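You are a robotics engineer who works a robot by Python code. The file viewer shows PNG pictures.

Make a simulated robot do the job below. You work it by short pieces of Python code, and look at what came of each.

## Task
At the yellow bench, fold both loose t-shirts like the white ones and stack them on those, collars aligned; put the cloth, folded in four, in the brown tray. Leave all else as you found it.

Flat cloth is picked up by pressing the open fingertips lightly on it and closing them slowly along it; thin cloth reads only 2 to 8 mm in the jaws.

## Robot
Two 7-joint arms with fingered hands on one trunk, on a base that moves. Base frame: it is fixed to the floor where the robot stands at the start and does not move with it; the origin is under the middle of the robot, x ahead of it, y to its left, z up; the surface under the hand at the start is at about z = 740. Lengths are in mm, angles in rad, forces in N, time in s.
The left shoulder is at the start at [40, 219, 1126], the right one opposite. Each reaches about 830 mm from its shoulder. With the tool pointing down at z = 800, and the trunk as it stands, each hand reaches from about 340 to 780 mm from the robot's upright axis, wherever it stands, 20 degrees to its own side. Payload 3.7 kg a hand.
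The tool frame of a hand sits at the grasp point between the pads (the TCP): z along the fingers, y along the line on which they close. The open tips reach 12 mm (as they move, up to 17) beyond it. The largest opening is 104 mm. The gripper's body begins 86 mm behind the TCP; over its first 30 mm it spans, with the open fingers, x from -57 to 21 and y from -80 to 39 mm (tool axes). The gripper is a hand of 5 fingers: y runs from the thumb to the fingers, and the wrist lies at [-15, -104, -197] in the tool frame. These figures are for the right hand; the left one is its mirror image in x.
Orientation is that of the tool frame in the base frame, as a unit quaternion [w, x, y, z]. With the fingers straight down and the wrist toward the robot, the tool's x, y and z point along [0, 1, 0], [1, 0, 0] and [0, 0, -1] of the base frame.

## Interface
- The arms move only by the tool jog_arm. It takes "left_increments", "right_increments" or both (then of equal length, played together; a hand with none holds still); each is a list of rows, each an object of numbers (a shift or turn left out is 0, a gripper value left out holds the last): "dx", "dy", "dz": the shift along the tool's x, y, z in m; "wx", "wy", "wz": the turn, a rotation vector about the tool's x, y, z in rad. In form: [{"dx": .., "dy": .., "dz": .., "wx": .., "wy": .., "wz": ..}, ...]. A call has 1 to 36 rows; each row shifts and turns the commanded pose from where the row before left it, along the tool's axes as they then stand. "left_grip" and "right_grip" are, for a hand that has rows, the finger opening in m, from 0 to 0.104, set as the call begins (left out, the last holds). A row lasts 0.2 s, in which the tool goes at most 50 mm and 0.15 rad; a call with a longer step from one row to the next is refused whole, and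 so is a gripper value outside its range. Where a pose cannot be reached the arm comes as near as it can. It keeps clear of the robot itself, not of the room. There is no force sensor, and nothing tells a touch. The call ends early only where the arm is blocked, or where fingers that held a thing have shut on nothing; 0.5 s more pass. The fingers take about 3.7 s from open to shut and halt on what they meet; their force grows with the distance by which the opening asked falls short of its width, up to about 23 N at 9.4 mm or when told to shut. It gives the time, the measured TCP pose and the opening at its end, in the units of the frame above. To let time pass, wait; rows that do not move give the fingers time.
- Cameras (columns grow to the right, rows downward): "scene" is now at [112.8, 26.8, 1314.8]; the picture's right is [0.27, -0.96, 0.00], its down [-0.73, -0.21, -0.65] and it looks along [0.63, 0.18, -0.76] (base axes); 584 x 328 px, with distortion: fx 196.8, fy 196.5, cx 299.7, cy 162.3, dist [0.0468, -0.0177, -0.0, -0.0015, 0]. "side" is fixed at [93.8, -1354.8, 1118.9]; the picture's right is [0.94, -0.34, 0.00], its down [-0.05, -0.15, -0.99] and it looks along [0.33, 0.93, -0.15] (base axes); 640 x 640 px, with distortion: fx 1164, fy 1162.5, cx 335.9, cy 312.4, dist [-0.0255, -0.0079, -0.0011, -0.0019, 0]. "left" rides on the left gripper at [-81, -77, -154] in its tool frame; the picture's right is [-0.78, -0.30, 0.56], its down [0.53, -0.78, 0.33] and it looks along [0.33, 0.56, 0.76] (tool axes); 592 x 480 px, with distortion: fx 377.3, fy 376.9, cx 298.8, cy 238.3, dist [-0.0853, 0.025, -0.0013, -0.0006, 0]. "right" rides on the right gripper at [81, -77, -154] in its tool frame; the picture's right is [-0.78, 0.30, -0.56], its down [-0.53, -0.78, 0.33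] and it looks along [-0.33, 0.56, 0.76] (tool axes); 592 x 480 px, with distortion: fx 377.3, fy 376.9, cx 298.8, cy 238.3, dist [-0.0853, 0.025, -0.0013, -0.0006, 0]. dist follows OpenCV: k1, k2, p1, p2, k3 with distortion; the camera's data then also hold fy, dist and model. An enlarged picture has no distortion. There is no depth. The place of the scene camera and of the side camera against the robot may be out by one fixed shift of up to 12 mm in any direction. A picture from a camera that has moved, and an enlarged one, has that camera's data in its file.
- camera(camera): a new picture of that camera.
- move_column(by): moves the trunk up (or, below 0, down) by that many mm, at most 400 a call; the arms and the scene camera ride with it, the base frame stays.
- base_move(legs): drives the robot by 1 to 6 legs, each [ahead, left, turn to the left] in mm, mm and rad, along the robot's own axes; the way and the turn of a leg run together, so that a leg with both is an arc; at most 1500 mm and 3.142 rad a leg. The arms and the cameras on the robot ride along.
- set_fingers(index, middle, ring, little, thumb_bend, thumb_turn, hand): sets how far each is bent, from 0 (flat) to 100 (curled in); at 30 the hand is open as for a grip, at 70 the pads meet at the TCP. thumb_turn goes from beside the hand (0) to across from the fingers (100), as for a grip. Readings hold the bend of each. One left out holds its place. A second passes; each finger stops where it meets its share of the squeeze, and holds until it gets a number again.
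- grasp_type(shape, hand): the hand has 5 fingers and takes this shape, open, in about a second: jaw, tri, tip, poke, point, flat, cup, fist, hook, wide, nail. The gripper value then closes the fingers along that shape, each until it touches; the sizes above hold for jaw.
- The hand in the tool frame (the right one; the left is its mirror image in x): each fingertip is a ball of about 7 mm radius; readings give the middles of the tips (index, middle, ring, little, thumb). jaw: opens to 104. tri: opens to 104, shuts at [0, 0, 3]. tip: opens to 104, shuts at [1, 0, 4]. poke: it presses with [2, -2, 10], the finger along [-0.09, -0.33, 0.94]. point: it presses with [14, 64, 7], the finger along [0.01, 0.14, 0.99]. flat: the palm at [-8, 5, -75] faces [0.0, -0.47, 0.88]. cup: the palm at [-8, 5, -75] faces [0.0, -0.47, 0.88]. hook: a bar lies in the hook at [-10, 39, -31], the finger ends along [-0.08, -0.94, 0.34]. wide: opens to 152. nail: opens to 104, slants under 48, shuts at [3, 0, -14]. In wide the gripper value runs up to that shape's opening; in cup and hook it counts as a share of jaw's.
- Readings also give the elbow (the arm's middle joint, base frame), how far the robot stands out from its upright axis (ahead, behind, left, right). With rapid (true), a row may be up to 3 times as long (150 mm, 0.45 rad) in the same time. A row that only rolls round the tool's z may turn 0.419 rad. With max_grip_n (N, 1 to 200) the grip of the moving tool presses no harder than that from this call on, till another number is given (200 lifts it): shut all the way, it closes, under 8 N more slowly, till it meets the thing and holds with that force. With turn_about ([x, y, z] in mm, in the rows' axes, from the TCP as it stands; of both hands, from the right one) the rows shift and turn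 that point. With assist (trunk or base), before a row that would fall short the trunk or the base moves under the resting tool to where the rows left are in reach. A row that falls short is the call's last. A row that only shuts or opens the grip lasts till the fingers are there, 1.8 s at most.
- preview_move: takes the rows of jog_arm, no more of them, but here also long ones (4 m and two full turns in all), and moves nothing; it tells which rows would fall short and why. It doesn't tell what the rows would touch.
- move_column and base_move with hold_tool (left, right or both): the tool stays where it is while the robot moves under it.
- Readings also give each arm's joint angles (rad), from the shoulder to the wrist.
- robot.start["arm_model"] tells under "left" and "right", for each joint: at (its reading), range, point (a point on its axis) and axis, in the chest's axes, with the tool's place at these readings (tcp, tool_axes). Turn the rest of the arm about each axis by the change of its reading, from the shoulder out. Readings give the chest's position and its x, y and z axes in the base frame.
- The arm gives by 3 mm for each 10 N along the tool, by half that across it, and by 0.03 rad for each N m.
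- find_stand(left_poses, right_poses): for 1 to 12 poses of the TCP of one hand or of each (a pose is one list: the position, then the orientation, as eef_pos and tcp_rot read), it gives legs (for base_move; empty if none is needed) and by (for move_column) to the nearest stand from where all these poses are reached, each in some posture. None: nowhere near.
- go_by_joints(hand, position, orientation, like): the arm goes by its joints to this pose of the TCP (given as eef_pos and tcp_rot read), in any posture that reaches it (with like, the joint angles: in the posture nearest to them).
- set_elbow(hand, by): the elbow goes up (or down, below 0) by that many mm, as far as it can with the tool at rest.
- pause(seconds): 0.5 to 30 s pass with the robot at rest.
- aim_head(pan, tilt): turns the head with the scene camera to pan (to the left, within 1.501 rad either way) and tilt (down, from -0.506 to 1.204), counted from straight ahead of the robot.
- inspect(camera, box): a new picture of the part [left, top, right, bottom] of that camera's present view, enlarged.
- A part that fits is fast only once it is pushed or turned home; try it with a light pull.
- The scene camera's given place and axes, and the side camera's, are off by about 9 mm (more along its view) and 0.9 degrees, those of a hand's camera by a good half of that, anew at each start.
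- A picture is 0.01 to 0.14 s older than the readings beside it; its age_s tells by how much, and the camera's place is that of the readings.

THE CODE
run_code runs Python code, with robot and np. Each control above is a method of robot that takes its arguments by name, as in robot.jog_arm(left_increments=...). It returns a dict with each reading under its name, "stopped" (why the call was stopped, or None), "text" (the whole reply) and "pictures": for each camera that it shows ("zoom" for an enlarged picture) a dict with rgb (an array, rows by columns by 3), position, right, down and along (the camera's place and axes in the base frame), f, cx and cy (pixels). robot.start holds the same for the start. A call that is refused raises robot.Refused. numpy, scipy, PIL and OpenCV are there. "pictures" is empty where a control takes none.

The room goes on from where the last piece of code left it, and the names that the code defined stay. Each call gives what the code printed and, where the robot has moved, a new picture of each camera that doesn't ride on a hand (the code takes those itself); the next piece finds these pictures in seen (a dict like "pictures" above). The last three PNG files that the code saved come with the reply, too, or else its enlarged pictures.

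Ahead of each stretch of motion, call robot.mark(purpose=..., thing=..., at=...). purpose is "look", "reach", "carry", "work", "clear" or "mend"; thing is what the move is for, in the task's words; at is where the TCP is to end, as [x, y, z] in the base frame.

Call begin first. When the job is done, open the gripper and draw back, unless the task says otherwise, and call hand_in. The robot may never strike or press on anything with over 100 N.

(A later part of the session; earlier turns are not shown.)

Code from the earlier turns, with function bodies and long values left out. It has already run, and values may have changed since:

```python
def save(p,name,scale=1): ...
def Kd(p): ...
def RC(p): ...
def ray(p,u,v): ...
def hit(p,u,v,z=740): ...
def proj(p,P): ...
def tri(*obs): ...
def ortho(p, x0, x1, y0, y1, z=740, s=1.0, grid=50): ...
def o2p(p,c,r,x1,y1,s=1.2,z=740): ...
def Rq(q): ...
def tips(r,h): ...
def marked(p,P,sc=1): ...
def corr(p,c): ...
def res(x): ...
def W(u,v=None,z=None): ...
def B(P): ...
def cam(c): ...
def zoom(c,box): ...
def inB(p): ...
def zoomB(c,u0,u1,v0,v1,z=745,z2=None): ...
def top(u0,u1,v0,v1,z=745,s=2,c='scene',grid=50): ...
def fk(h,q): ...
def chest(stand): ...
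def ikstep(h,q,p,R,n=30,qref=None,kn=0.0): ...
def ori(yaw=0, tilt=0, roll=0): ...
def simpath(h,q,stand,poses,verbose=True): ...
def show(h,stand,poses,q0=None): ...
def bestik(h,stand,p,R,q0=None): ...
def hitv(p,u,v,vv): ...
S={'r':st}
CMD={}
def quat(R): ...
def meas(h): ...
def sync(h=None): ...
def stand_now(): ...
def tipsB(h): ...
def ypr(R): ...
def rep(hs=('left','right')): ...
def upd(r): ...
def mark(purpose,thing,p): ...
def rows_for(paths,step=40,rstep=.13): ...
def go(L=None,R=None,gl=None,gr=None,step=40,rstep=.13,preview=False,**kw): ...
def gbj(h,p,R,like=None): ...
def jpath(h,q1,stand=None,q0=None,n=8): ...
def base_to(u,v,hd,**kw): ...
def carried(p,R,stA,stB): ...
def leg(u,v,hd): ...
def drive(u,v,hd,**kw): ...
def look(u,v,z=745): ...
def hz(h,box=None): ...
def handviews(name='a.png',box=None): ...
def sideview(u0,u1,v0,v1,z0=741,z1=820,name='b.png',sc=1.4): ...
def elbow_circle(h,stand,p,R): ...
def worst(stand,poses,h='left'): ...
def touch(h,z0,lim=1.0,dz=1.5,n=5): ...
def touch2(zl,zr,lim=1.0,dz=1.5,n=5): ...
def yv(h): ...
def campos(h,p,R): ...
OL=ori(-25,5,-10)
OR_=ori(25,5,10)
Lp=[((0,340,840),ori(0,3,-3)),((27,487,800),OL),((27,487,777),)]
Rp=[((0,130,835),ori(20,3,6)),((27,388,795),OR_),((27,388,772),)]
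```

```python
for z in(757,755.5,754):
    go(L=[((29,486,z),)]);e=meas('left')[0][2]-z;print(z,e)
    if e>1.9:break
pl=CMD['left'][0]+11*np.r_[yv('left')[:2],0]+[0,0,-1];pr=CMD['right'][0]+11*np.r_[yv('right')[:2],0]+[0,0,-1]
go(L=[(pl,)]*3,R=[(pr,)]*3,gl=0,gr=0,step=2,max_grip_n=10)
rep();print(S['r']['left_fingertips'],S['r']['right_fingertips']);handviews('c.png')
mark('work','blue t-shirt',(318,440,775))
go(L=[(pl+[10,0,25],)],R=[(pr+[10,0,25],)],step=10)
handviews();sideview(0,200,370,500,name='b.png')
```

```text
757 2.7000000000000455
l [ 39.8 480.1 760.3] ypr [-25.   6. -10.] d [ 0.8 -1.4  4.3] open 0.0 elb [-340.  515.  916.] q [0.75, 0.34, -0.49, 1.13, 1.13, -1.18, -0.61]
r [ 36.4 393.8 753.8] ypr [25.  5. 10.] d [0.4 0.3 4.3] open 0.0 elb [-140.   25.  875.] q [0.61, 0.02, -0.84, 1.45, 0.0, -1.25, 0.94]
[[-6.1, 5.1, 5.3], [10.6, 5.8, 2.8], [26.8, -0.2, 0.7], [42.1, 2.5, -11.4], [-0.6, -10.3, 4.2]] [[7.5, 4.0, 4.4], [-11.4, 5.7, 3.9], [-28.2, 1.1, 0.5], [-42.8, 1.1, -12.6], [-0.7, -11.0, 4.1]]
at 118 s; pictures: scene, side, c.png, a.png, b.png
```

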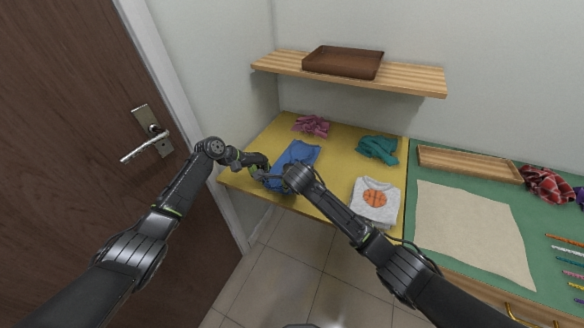

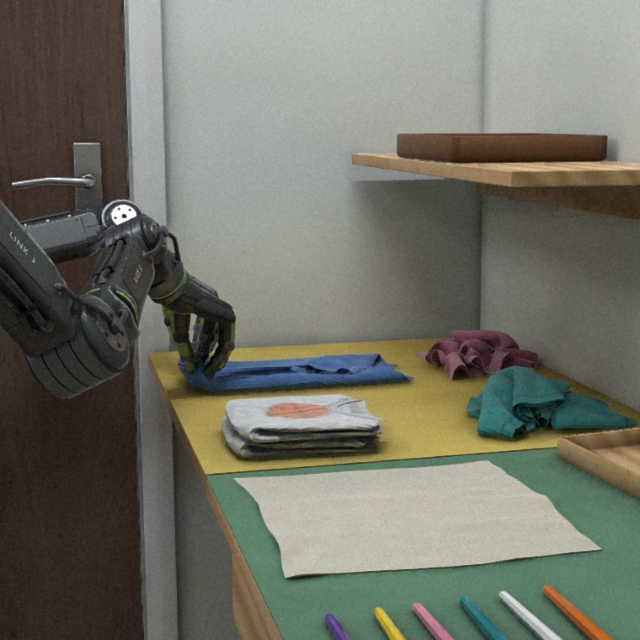

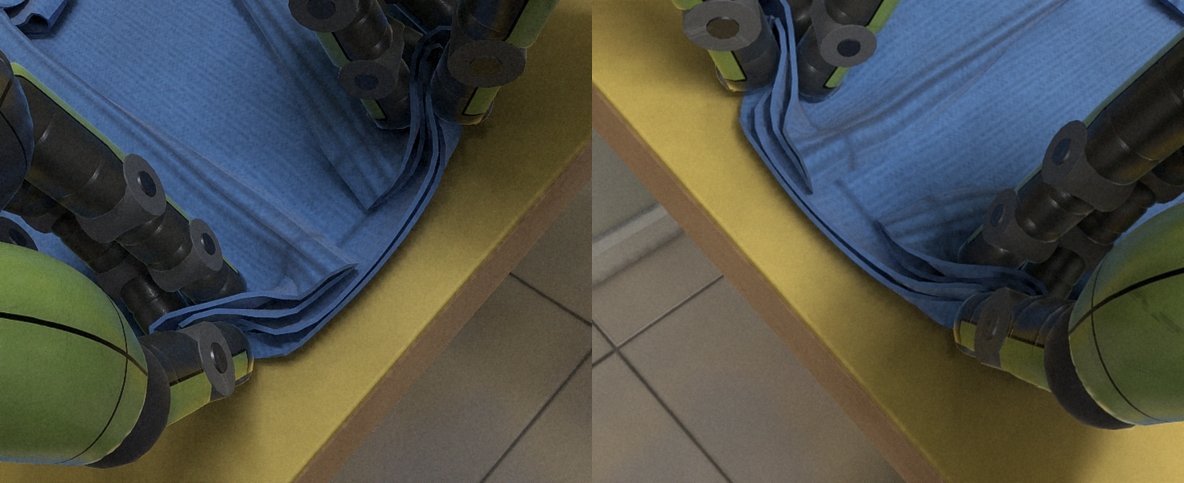

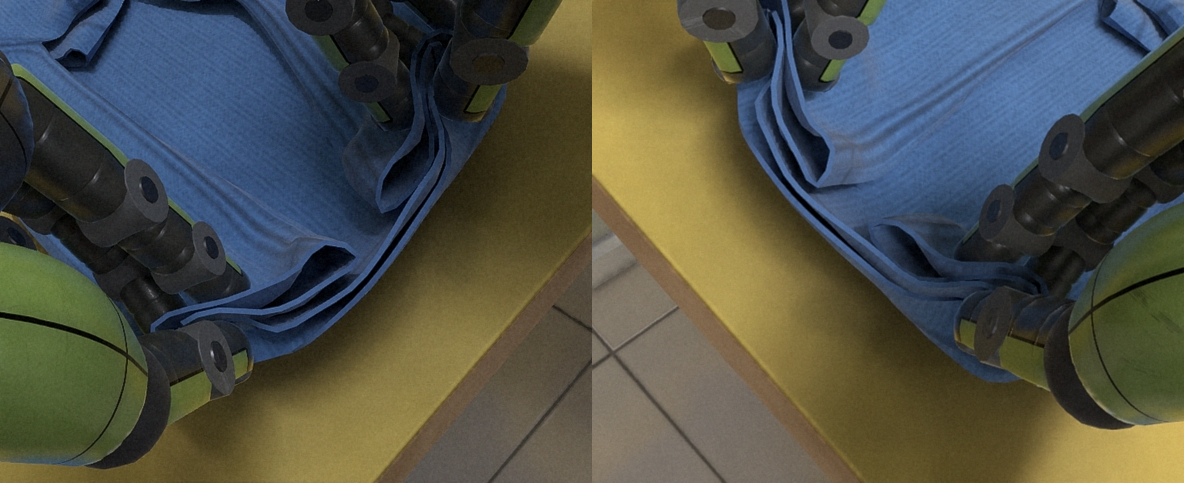

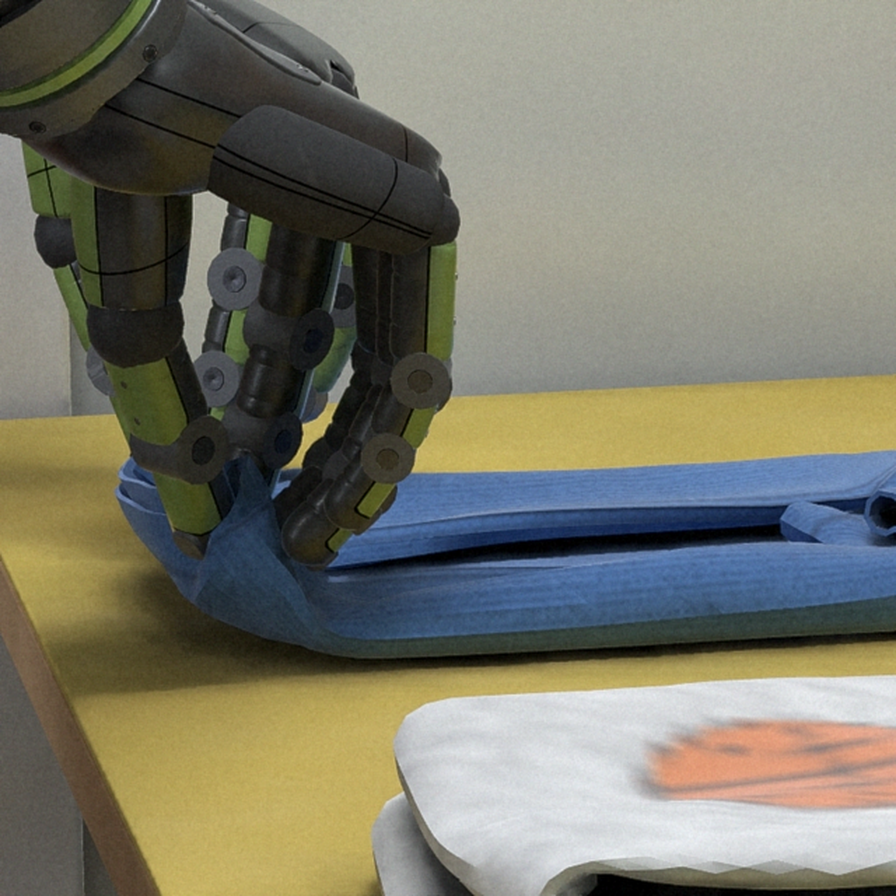

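```python
OL2=ori(-13,0,-13);OR2=ori(14,0,21)
print(worst(stand_now(),[((85,484,856),OL2)]),worst((stand_now()[0]+195,*stand_now()[1:]),[((280,480,856),OL2),((300,480,820),OL2),((322,478,780),OL2)]))
go(L=[((85,484,856),OL2)],R=[((83,389,850),OR2)],step=18);rep()
save(top(-20,400,300,600,750,2.2),'b.png');sideview(0,380,400,480,741,860,name='c.png')
```

```text
[(578, 549)] [(578, 548), (552, 572), (506, 600)]
l [ 84.8 483.7 857.2] ypr [-13.   0. -13.] d [-0.2 -0.3  1.2] open 0.0 elb [-286.  516.  972.] q [0.99, 0.27, -0.52, 1.06, 1.01, -1.33, -0.26]
r [ 82.5 389.3 849.5] ypr [14. -0. 21.] d [-0.5  0.3 -0.5] open 0.0 elb [-99.  31. 911.] q [0.78, 0.05, -0.7, 1.5, 0.22, -1.41, 1.05]
at 119 s; pictures: scene, side, b.png, c.png
```

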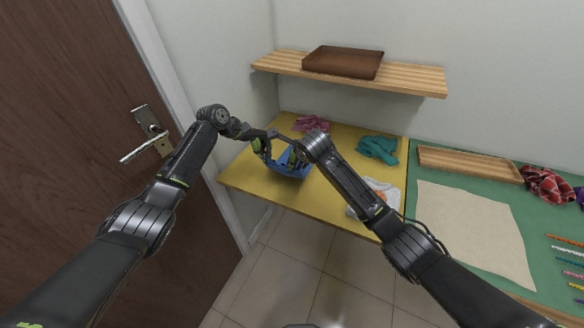

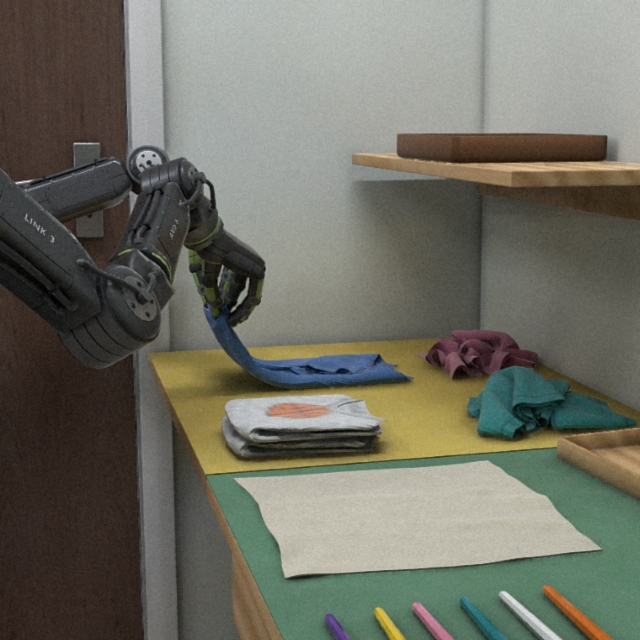

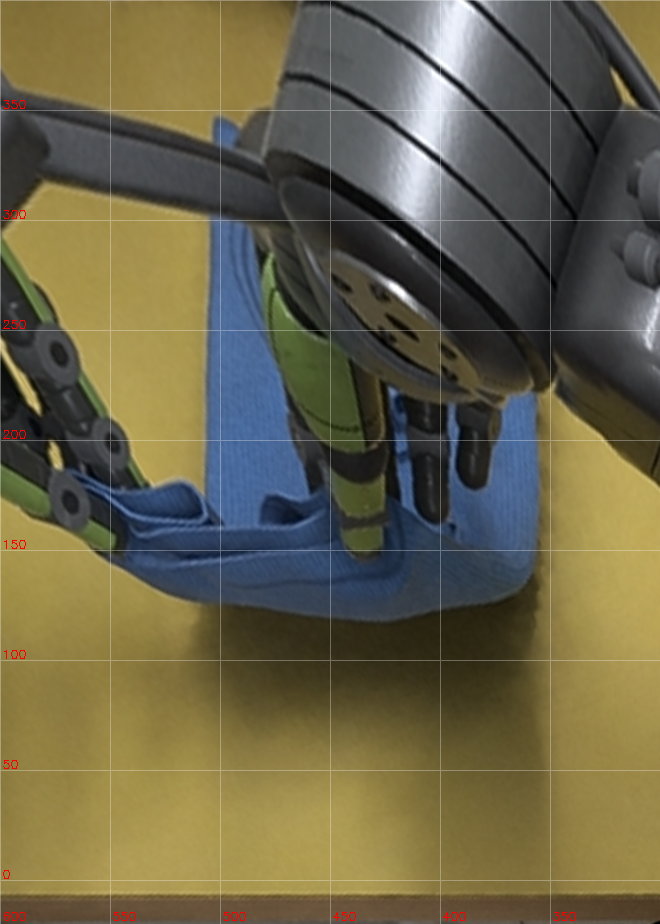

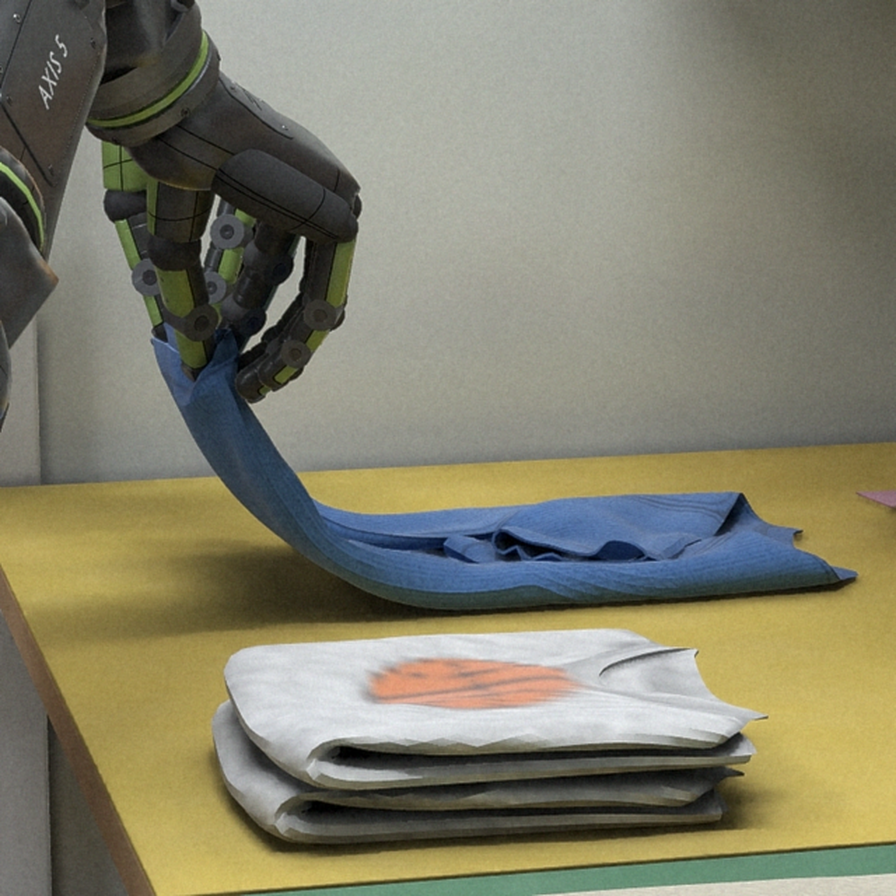

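```python
s_=stand_now();drive(s_[0]+125,s_[1]-3,s_[2]);rep()
sideview(0,380,400,480,741,860,name='c.png')
```

```text
stand [-310.8  118.9   24.7 1125.6] None [700.0, 360.0, 370.0, 290.0]
l [212.6 481.3 857.1] ypr [-13.   0. -13.] d [0. 0. 0.] open 0.0 elb [-158.  514.  972.] q [0.99, 0.27, -0.52, 1.06, 1.01, -1.33, -0.26]
r [210.2 386.7 849.7] ypr [14. -0. 21.] d [0. 0. 0.] open 0.0 elb [ 29.  29. 911.] q [0.78, 0.05, -0.7, 1.5, 0.22, -1.41, 1.05]
at 121 s; pictures: scene, side, c.png
```

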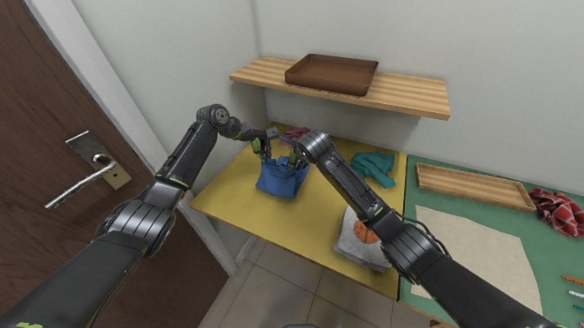

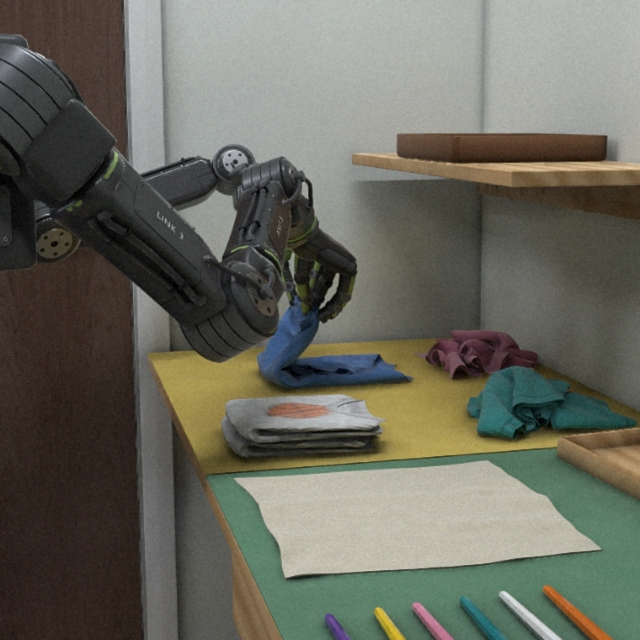

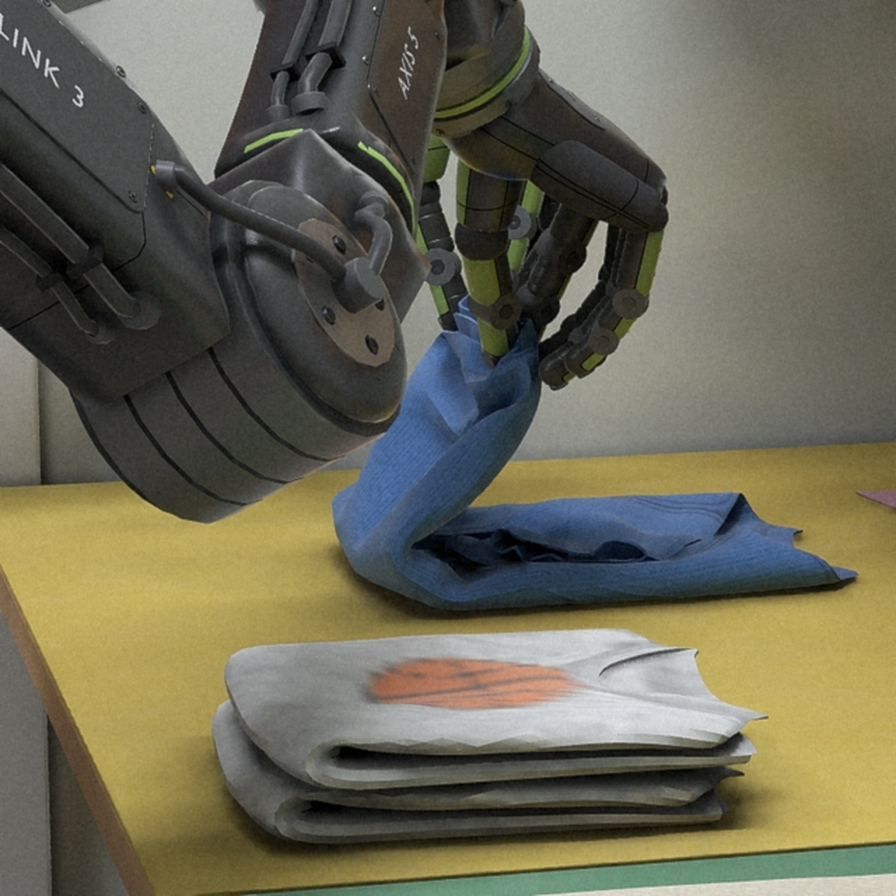

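```python
s_=stand_now();drive(s_[0]+68,s_[1]-2,s_[2])
Lp=[((300,478,828),),((318,477,787),ori(-13,-6,-11))];Rp=[((298,383,822),),((317,382,781),ori(14,-6,19))]
go(L=Lp,R=Rp,preview=True);go(L=Lp,R=Rp,step=15);rep()
save(top(120,420,300,600,765,2.6),'b.png');sideview(150,380,360,500,741,800,name='c.png');handviews()
```

```text
stand [-238.2  118.8   24.6 1125.8] None [700.0, 360.0, 370.0, 290.0]
3 rows: every row is in reach
l [317.4 477.2 787.6] ypr [-13.  -6. -11.] d [-0.6  0.2  0.6] open 0.0 elb [ -37.  470. 1005.] q [1.13, 0.09, -0.58, 0.54, 0.96, -1.18, -0.48]
r [316.  382.6 779.9] ypr [14. -6. 19.] d [-1.   0.6 -1.1] open 0.0 elb [103.  35. 917.] q [0.8, 0.04, -0.68, 1.2, 0.31, -1.23, 0.93]
at 126 s; pictures: scene, side, b.png, c.png, a.png
```

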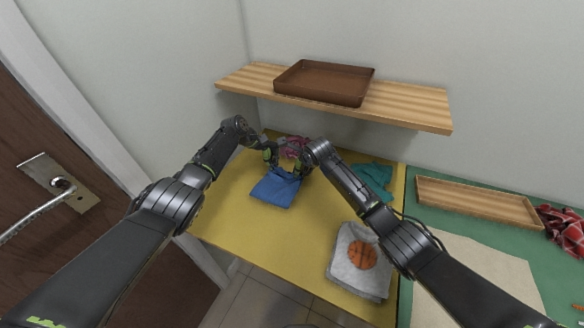

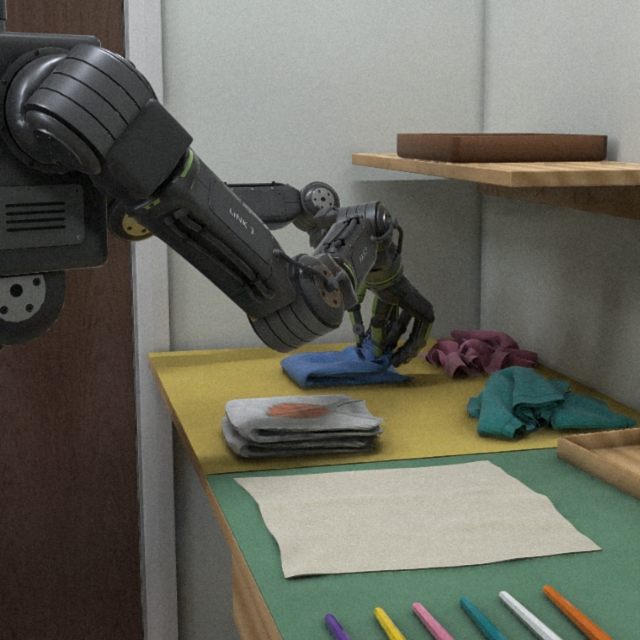

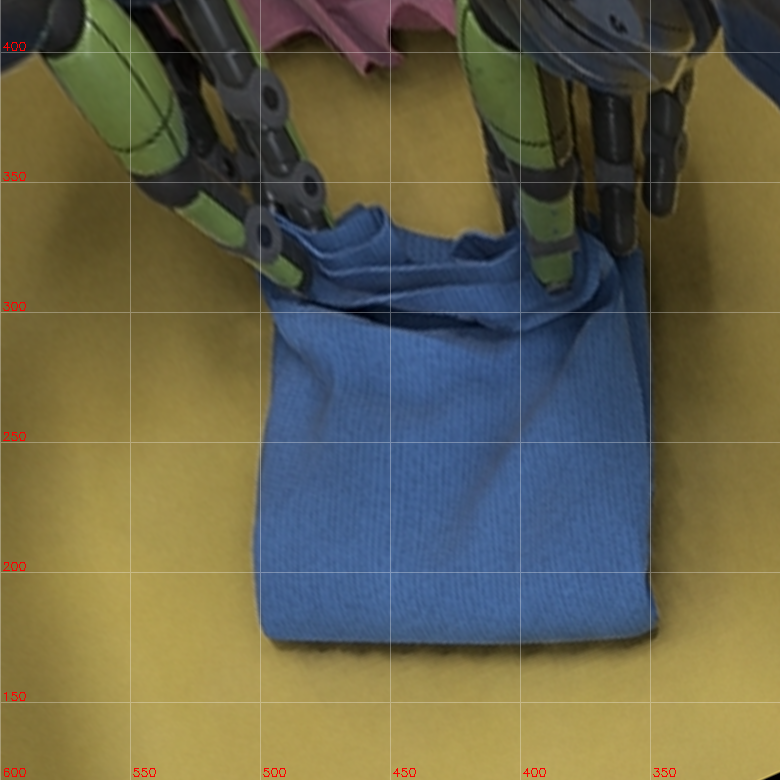

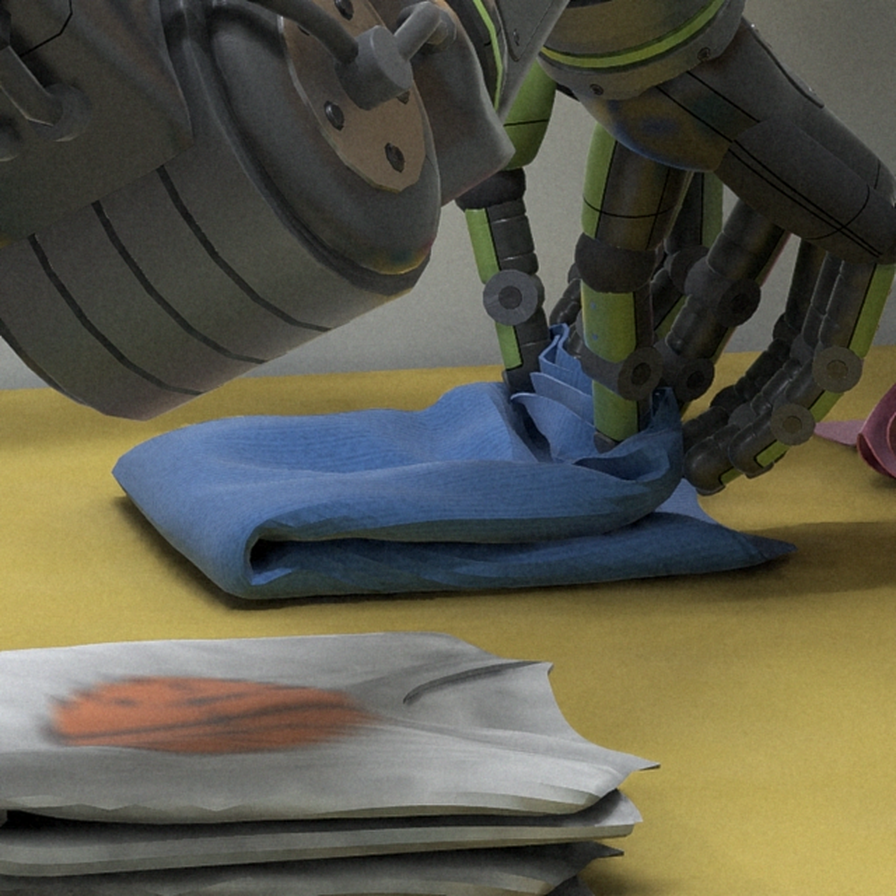

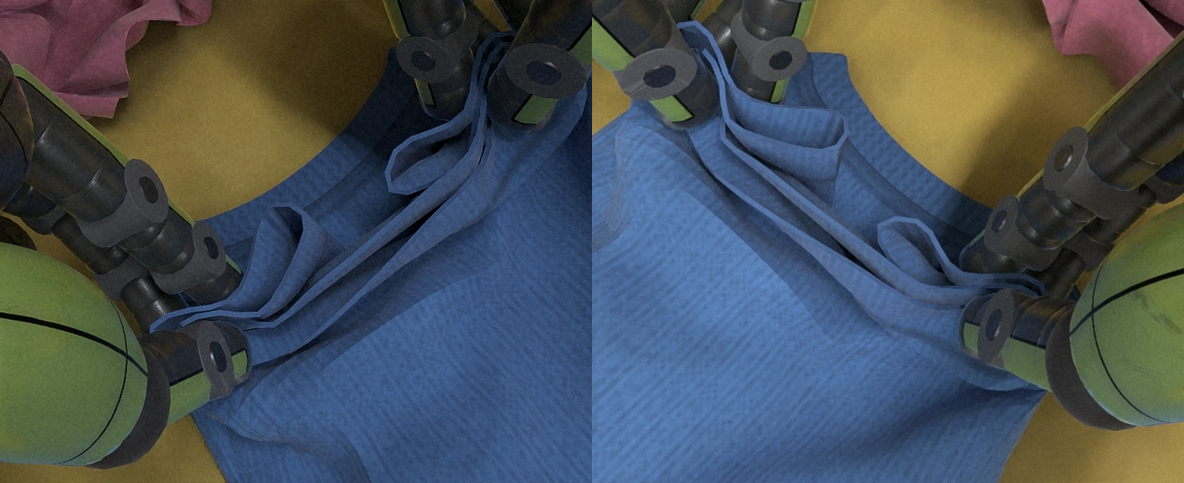

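```python
Lp=[((331,476,787),ori(-11,-1,-11))]*2+[((358,476,788),ori(-10,9,-11)),((355,476,815),)];Rp=[((330,384,781),ori(12,-1,19))]*2+[((357,383,782),ori(11,9,19)),((354,383,810),)]
go(L=Lp,R=Rp,preview=True)
go(L=Lp[:2],R=Rp[:2],gl=28,gr=28,step=3)
go(L=Lp[2:],R=Rp[2:],step=[8,14]);rep()
save(top(120,420,300,600,765,2.6),'b.png');sideview(150,380,360,500,741,800,name='c.png');handviews()
```

```text
5 rows: every row is in reach
l [354.4 476.  815.6] ypr [-10.   9. -11.] d [-0.6 -0.   0.6] open 29.2 elb [-57. 478. 976.] q [1.02, 0.13, -0.5, 0.75, 0.97, -0.99, -0.42]
r [353.4 383.1 809.7] ypr [11.  9. 19.] d [-0.6  0.1 -0.3] open 28.3 elb [101.  30. 912.] q [0.78, 0.05, -0.73, 1.27, 0.03, -1.15, 1.12]
at 129 s; pictures: scene, side, b.png, c.png, a.png
```

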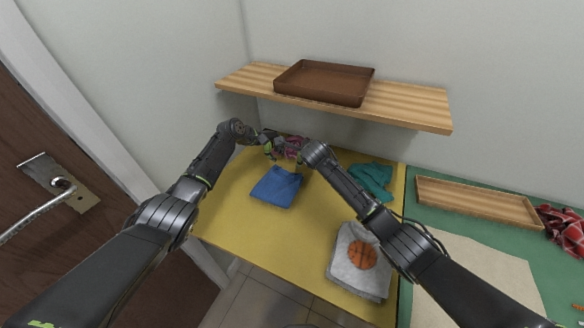

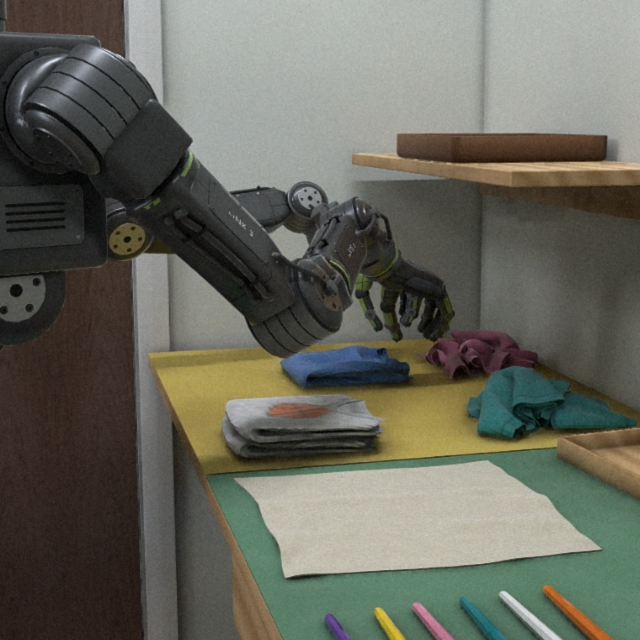

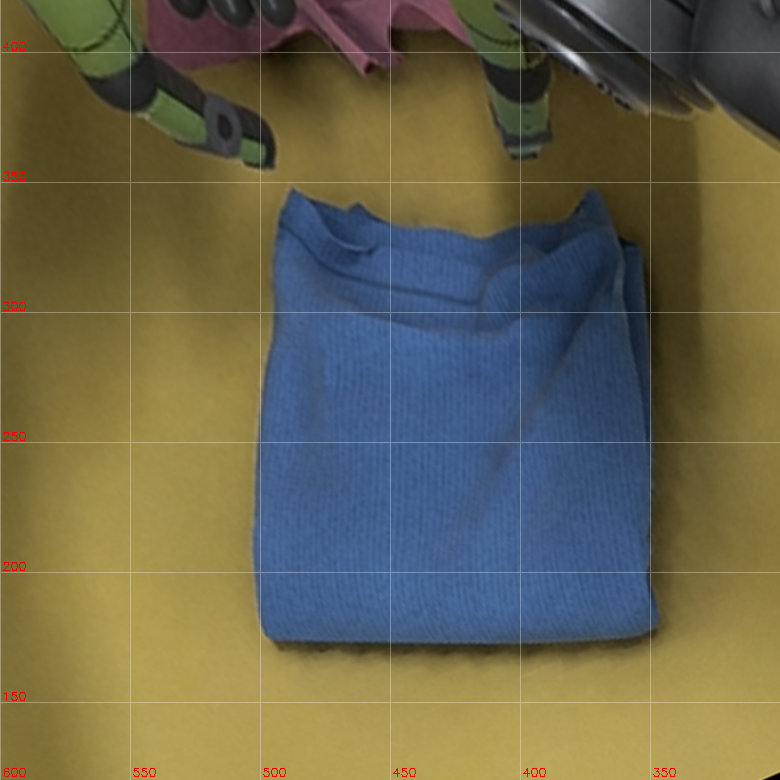

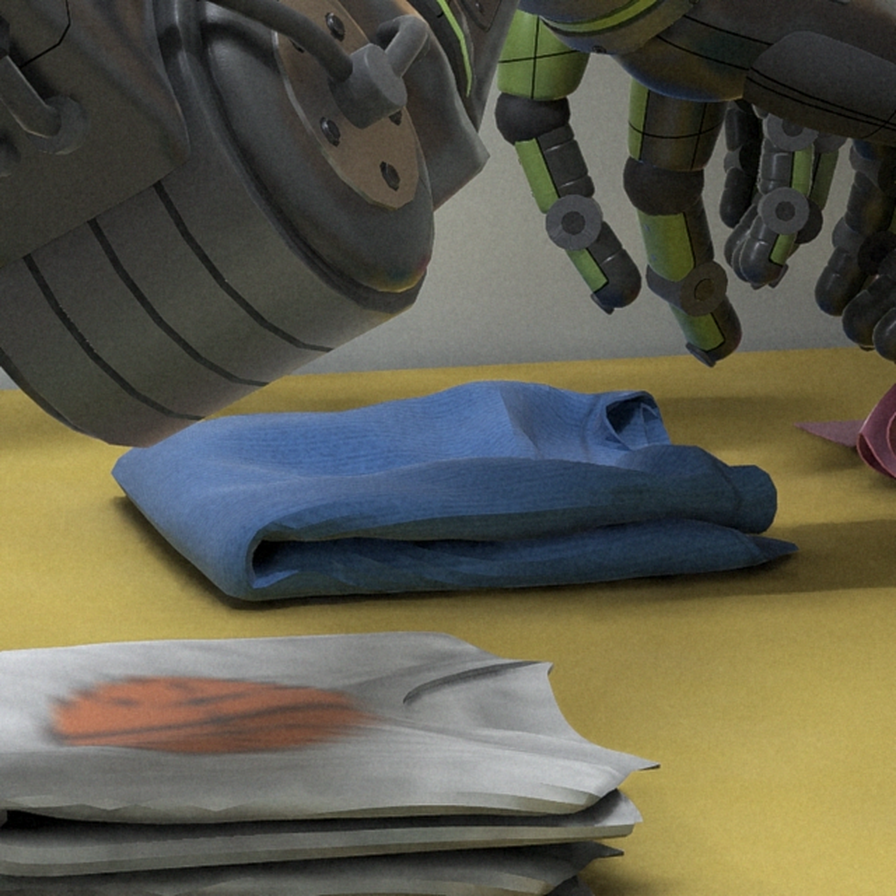

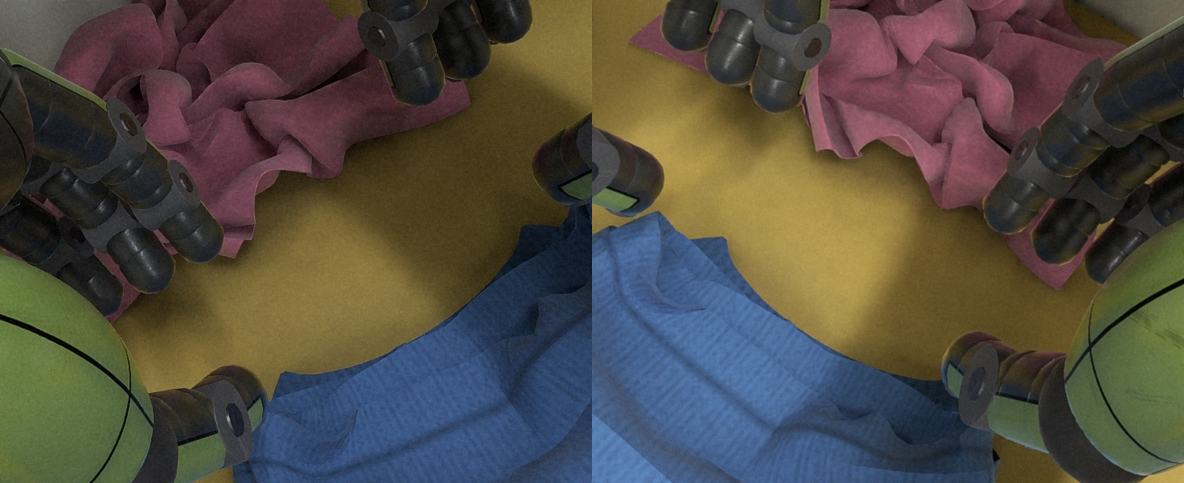

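```python
mark('reach','blue t-shirt',(187,427,790))
drive(-395,100,20);look(190,280);rep()
pL=CMD['left'][0];pR=CMD['right'][0]
Lp=[((200,430,830),ori(-5,10,-5)),((187,427,815),ori(0,12)),((187,427,785),)];Rp=[((150,130,860),ori(10,9,8)),((120,-130,870),ori(5,9,0)),((120,-150,870),)]
go(L=Lp+[((187,427,763),),((260,427,940),ori(0,5)),((180,300,990),ori(-90,-20)),((200,101,990),ori(-180,-25)),((60,101,810),ori(-180,-45))],preview=True)
```

```text
stand [-397.2  101.2   19.7 1125.6] None [760.0, 360.0, 320.0, 290.0]
l [223.2 408.7 815.1] ypr [-15.   9. -11.] d [ 0.1 -0.2  0.2] open 29.2 elb [-186.  445.  976.] q [1.02, 0.13, -0.5, 0.75, 0.97, -0.99, -0.42]
r [214.4 316.6 809.4] ypr [ 6.  9. 19.] d [-0.1  0.1  0.3] open 28.3 elb [-66. -14. 912.] q [0.78, 0.05, -0.73, 1.27, 0.03, -1.14, 1.12]
42 rows: left hand would fall short: row 7, 8, 9, 10 (row 7: the arm is stretched; short by 65.0 mm and 0.681 rad; the last pose is in reach with the trunk moved by -200.0 mm; with assist the robot looks for a place from which the rows are in reach)
at 132 s; pictures: scene, side
```

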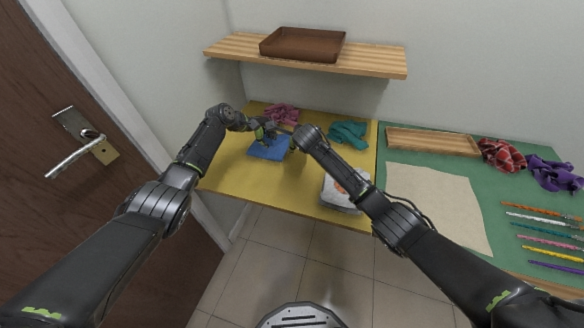

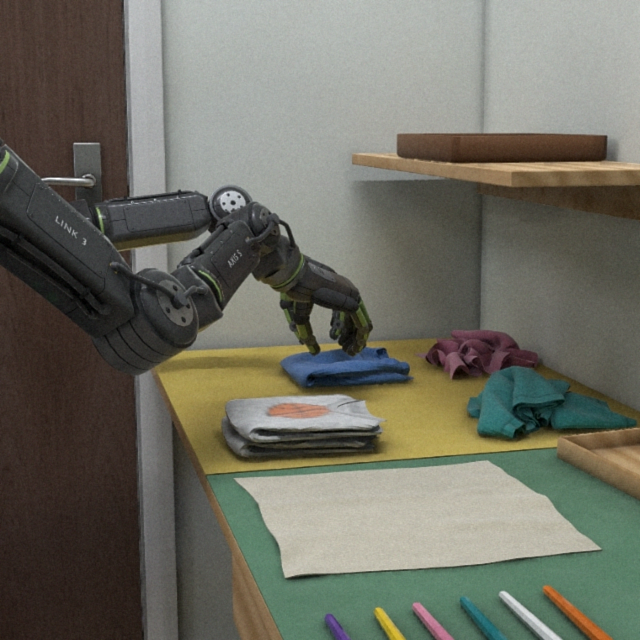

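```python
Lp=[((205,420,820),ori(-8,10,-6)),((187,427,815),ori(0,12)),((187,427,785),)];Rp=[((150,130,860),ori(10,9,8)),((120,-130,880),ori(5,9,0)),((120,-150,880),)]
go(L=Lp,R=Rp,gl=42,step=[45,45,12]);rep();print(tipsB('left'))
save(hz('left'),'a.png',1.4);sideview(120,380,360,500,741,800,name='c.png');save(ortho(inB(cam('left')),120,380,320,520,757,3),'b.png')
```

```text
l [187.3 426.6 785.5] ypr [ 0. 12.  0.] d [ 0.3 -0.4  0.5] open 42.1 elb [-248.  457.  913.] q [0.76, 0.24, -0.58, 1.22, 0.48, -0.93, 0.11]
r [ 119.5 -150.3  879.7] ypr [ 5.  9. -0.] d [-0.5 -0.3 -0.3] open 28.3 elb [-221. -373.  993.] q [-0.38, 1.1, 0.39, 2.27, 0.67, -1.22, 0.77]
[[215.4 420.7 787.5]
 [216.1 437.9 787.1]
 [214.9 453.9 791.9]
 [214.2 469.3 805.2]
 [159.6 425.8 776. ]]
at 136 s; pictures: scene, side, a.png, c.png, b.png
```

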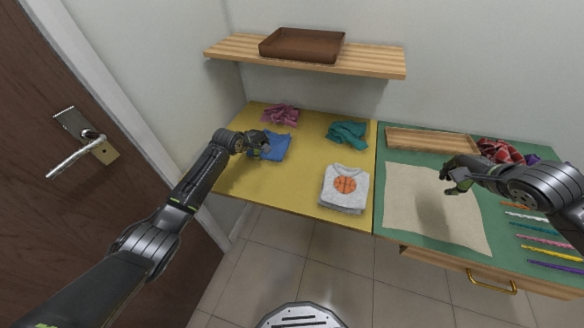

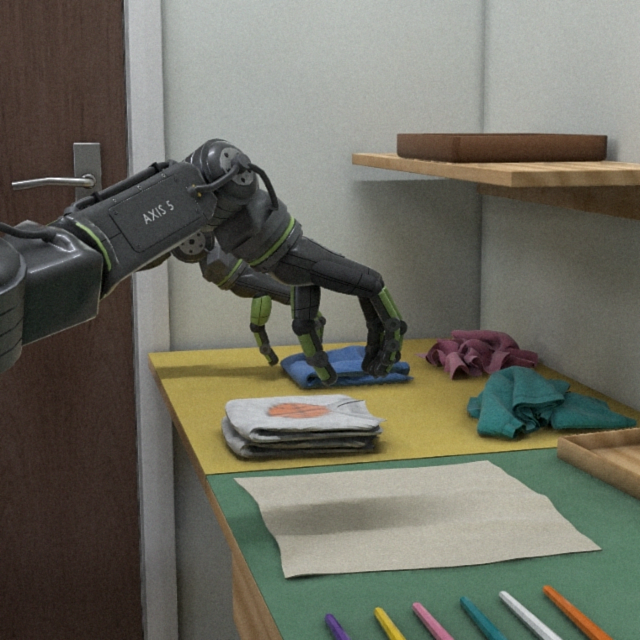

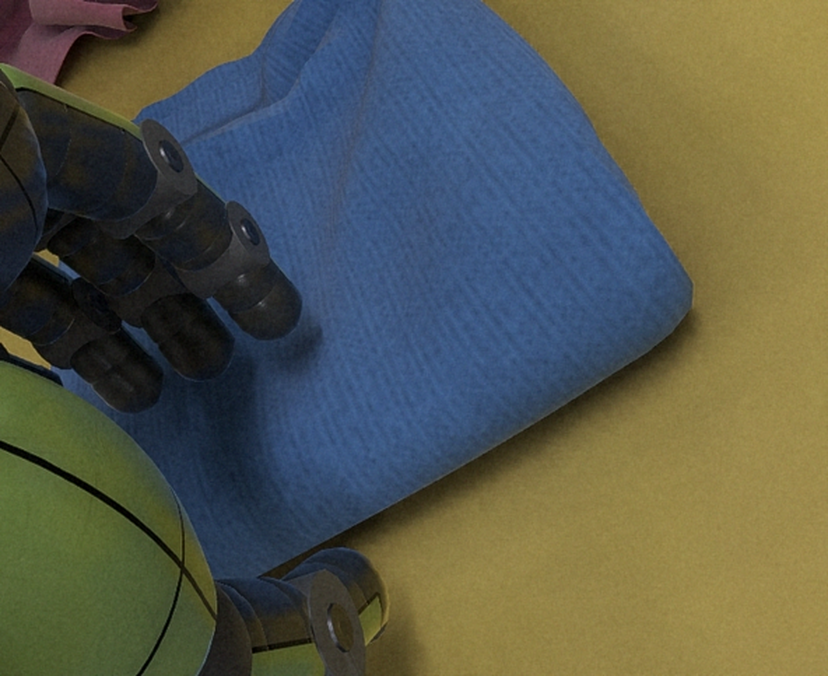

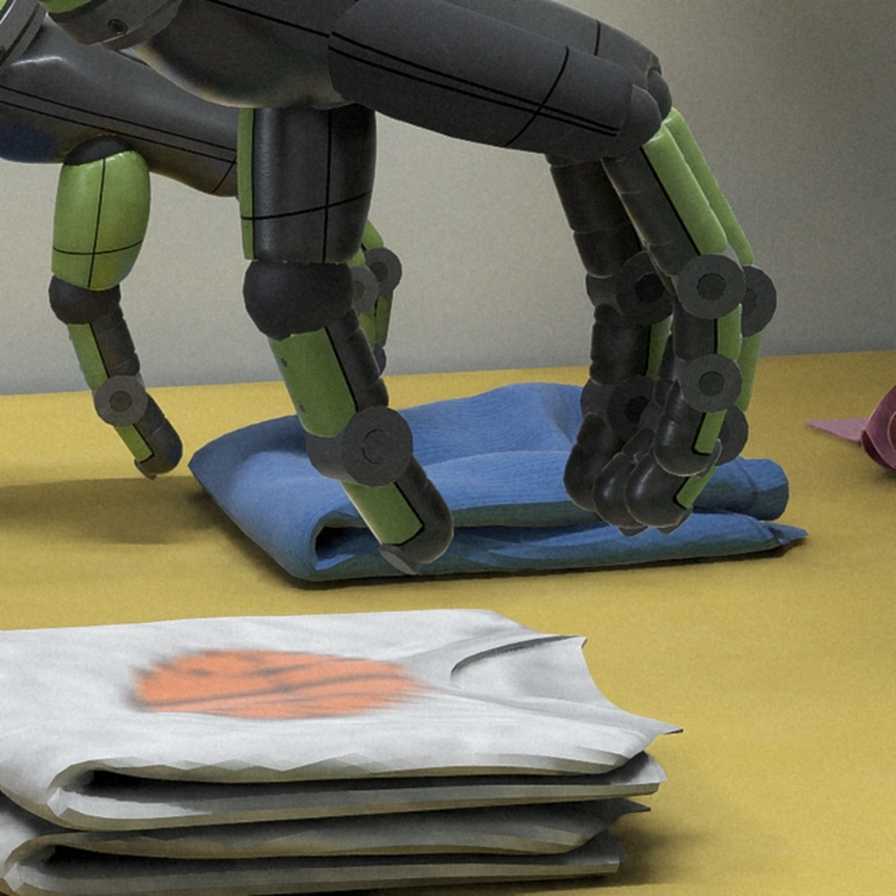

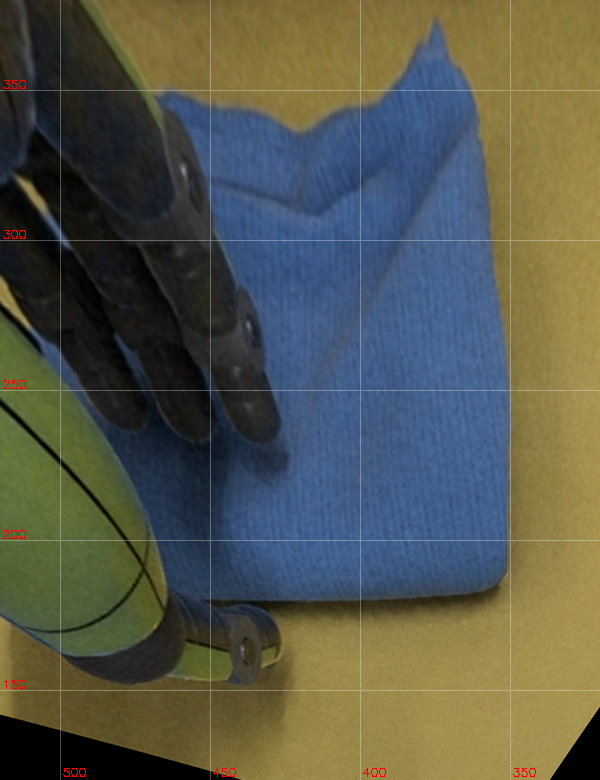

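```python
go(L=[((193,425,768),)],step=9)
touch('left',764,lim=1.0,dz=1.5)
z0=meas('left')[0][2];print(tipsB('left')[:,2])
sideview(140,300,400,450,741,800,name='b.png')
go(L=[((208,425,z0-4.5),)]*3,gl=0,step=2.2,max_grip_n=12)
rep(['left']);print(S['r']['left_fingertips'])
save(hz('left'),'a.png',1.4);sideview(140,300,400,450,741,800,name='c.png')
```

```text
left 764.0 764.2 -0.3
left 762.5 763.8 0.8
left 761.0 764.4 2.9
[766.4 765.9 770.7 784.  755. ]
l [209.4 424.3 764.2] ypr [ 0. 12.  0.] d [ 1.4 -0.7  4.3] open 0.0 elb [-230.  443.  921.] q [0.8, 0.18, -0.59, 1.03, 0.48, -0.82, 0.06]
[[-5.6, 6.4, 5.5], [11.7, 5.1, 4.9], [28.3, 0.0, 0.5], [43.0, 2.3, -12.4], [-0.9, -9.6, 5.7]]
at 142 s; pictures: scene, side, b.png, a.png, c.png
```

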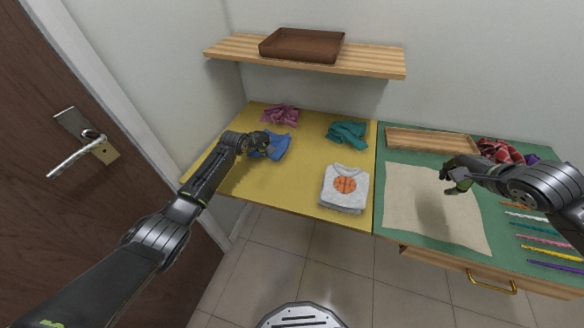

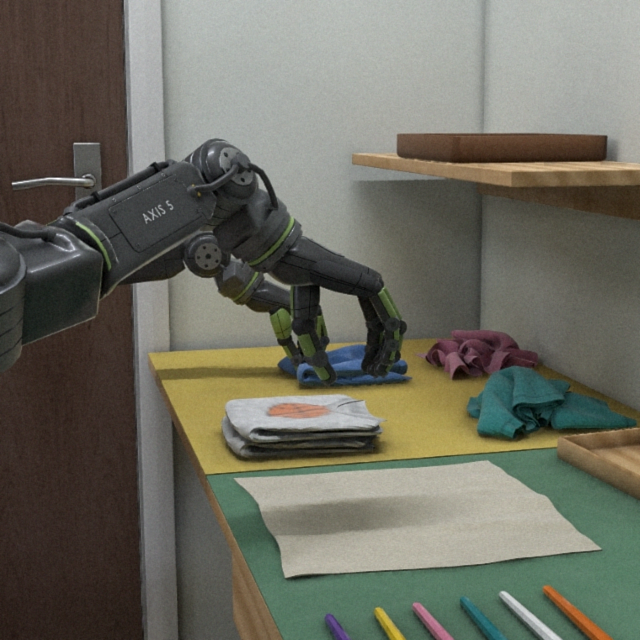

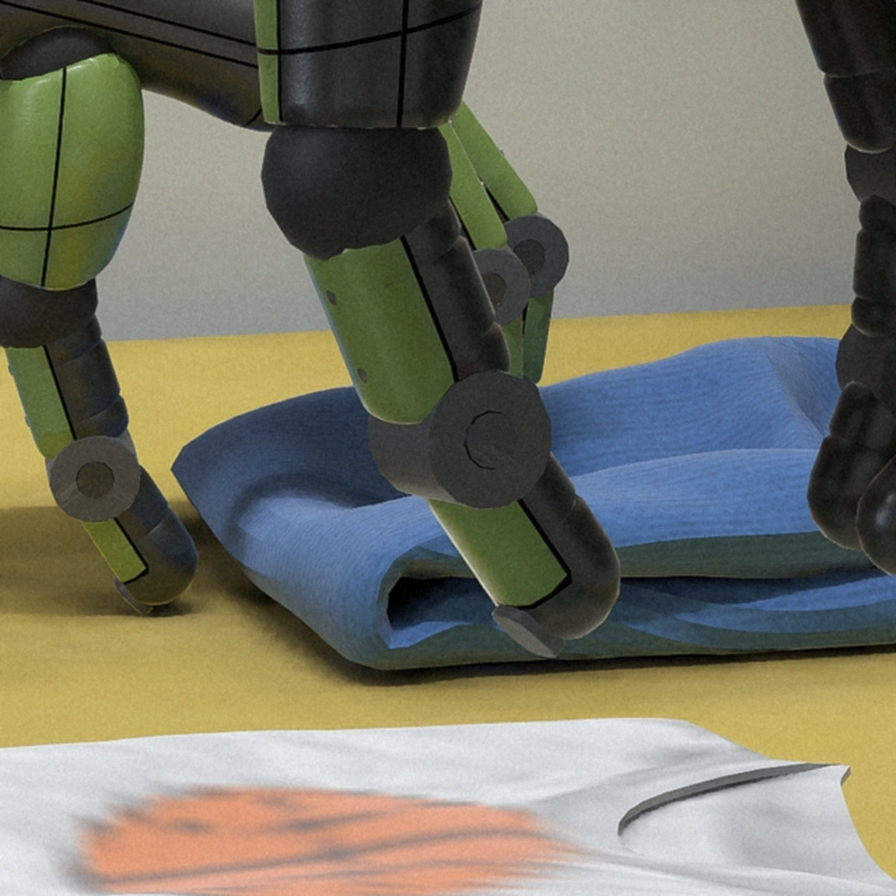

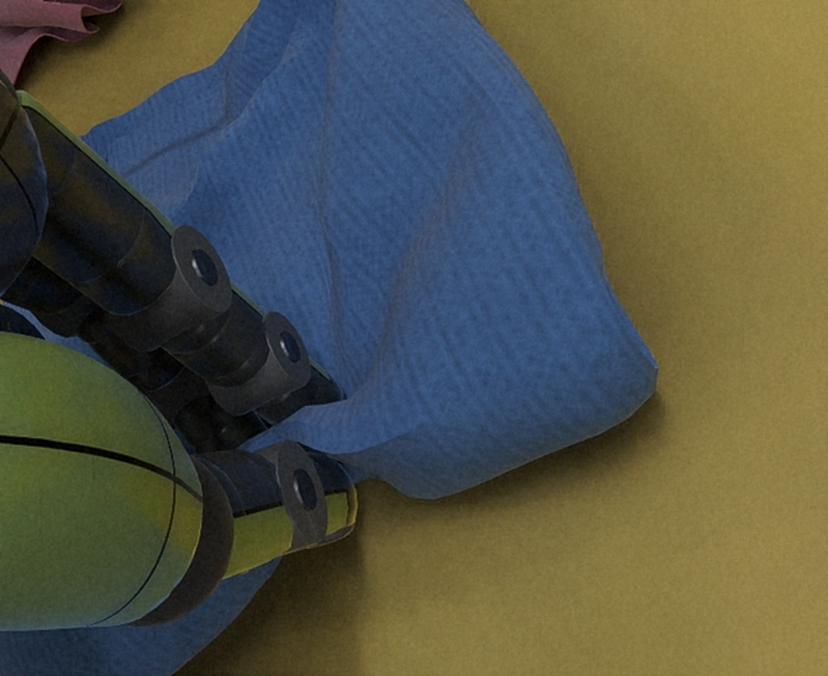

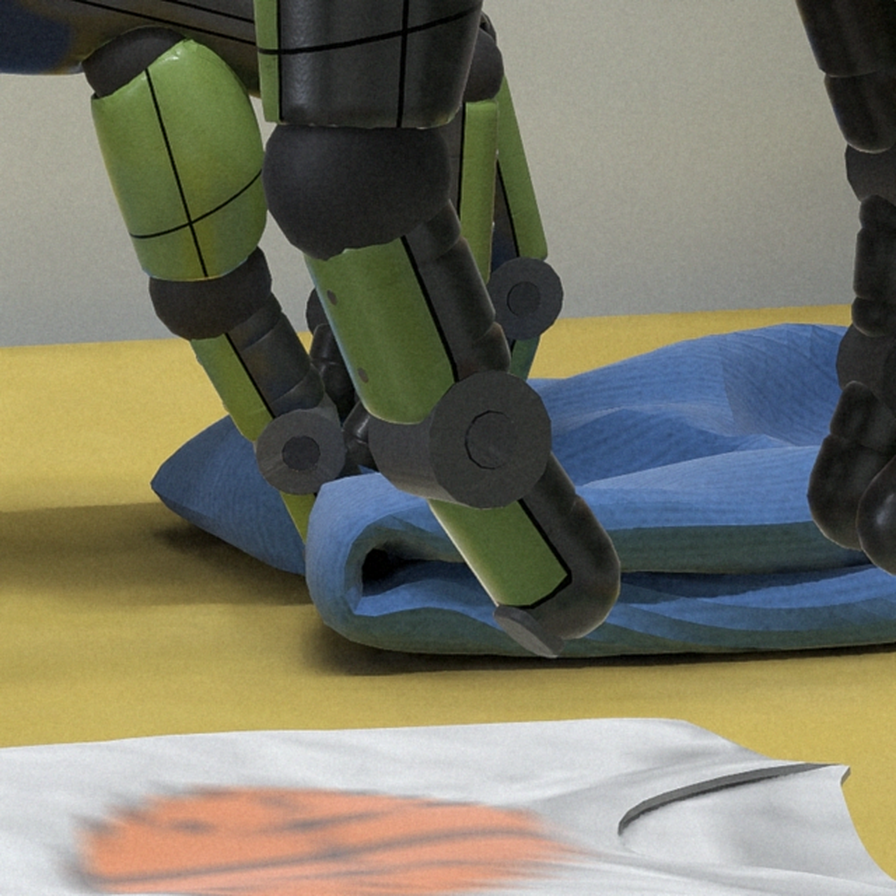

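```python
mark('carry','blue t-shirt',(65,101,812))
go(L=[((212,425,800),),((222,425,860),ori(0,8)),((225,425,925),ori(0,3)),((215,420,975),ori(0,0))],step=22);rep(['left'])
sideview(100,350,350,500,741,1000,name='c.png');save(zoomB('scene',150,300,340,510,760,980),'b.png',1.6);save(cam('left'),'a.png',1.3)
```

```text
l [216.2 419.3 975.2] ypr [ 0. -0.  0.] d [ 1.2 -0.7  0.2] open 0.0 elb [-155.  444. 1049.] q [1.27, 0.1, -0.55, 0.95, 0.59, -1.42, 0.07]
at 146 s; pictures: scene, side, c.png, b.png, a.png
```

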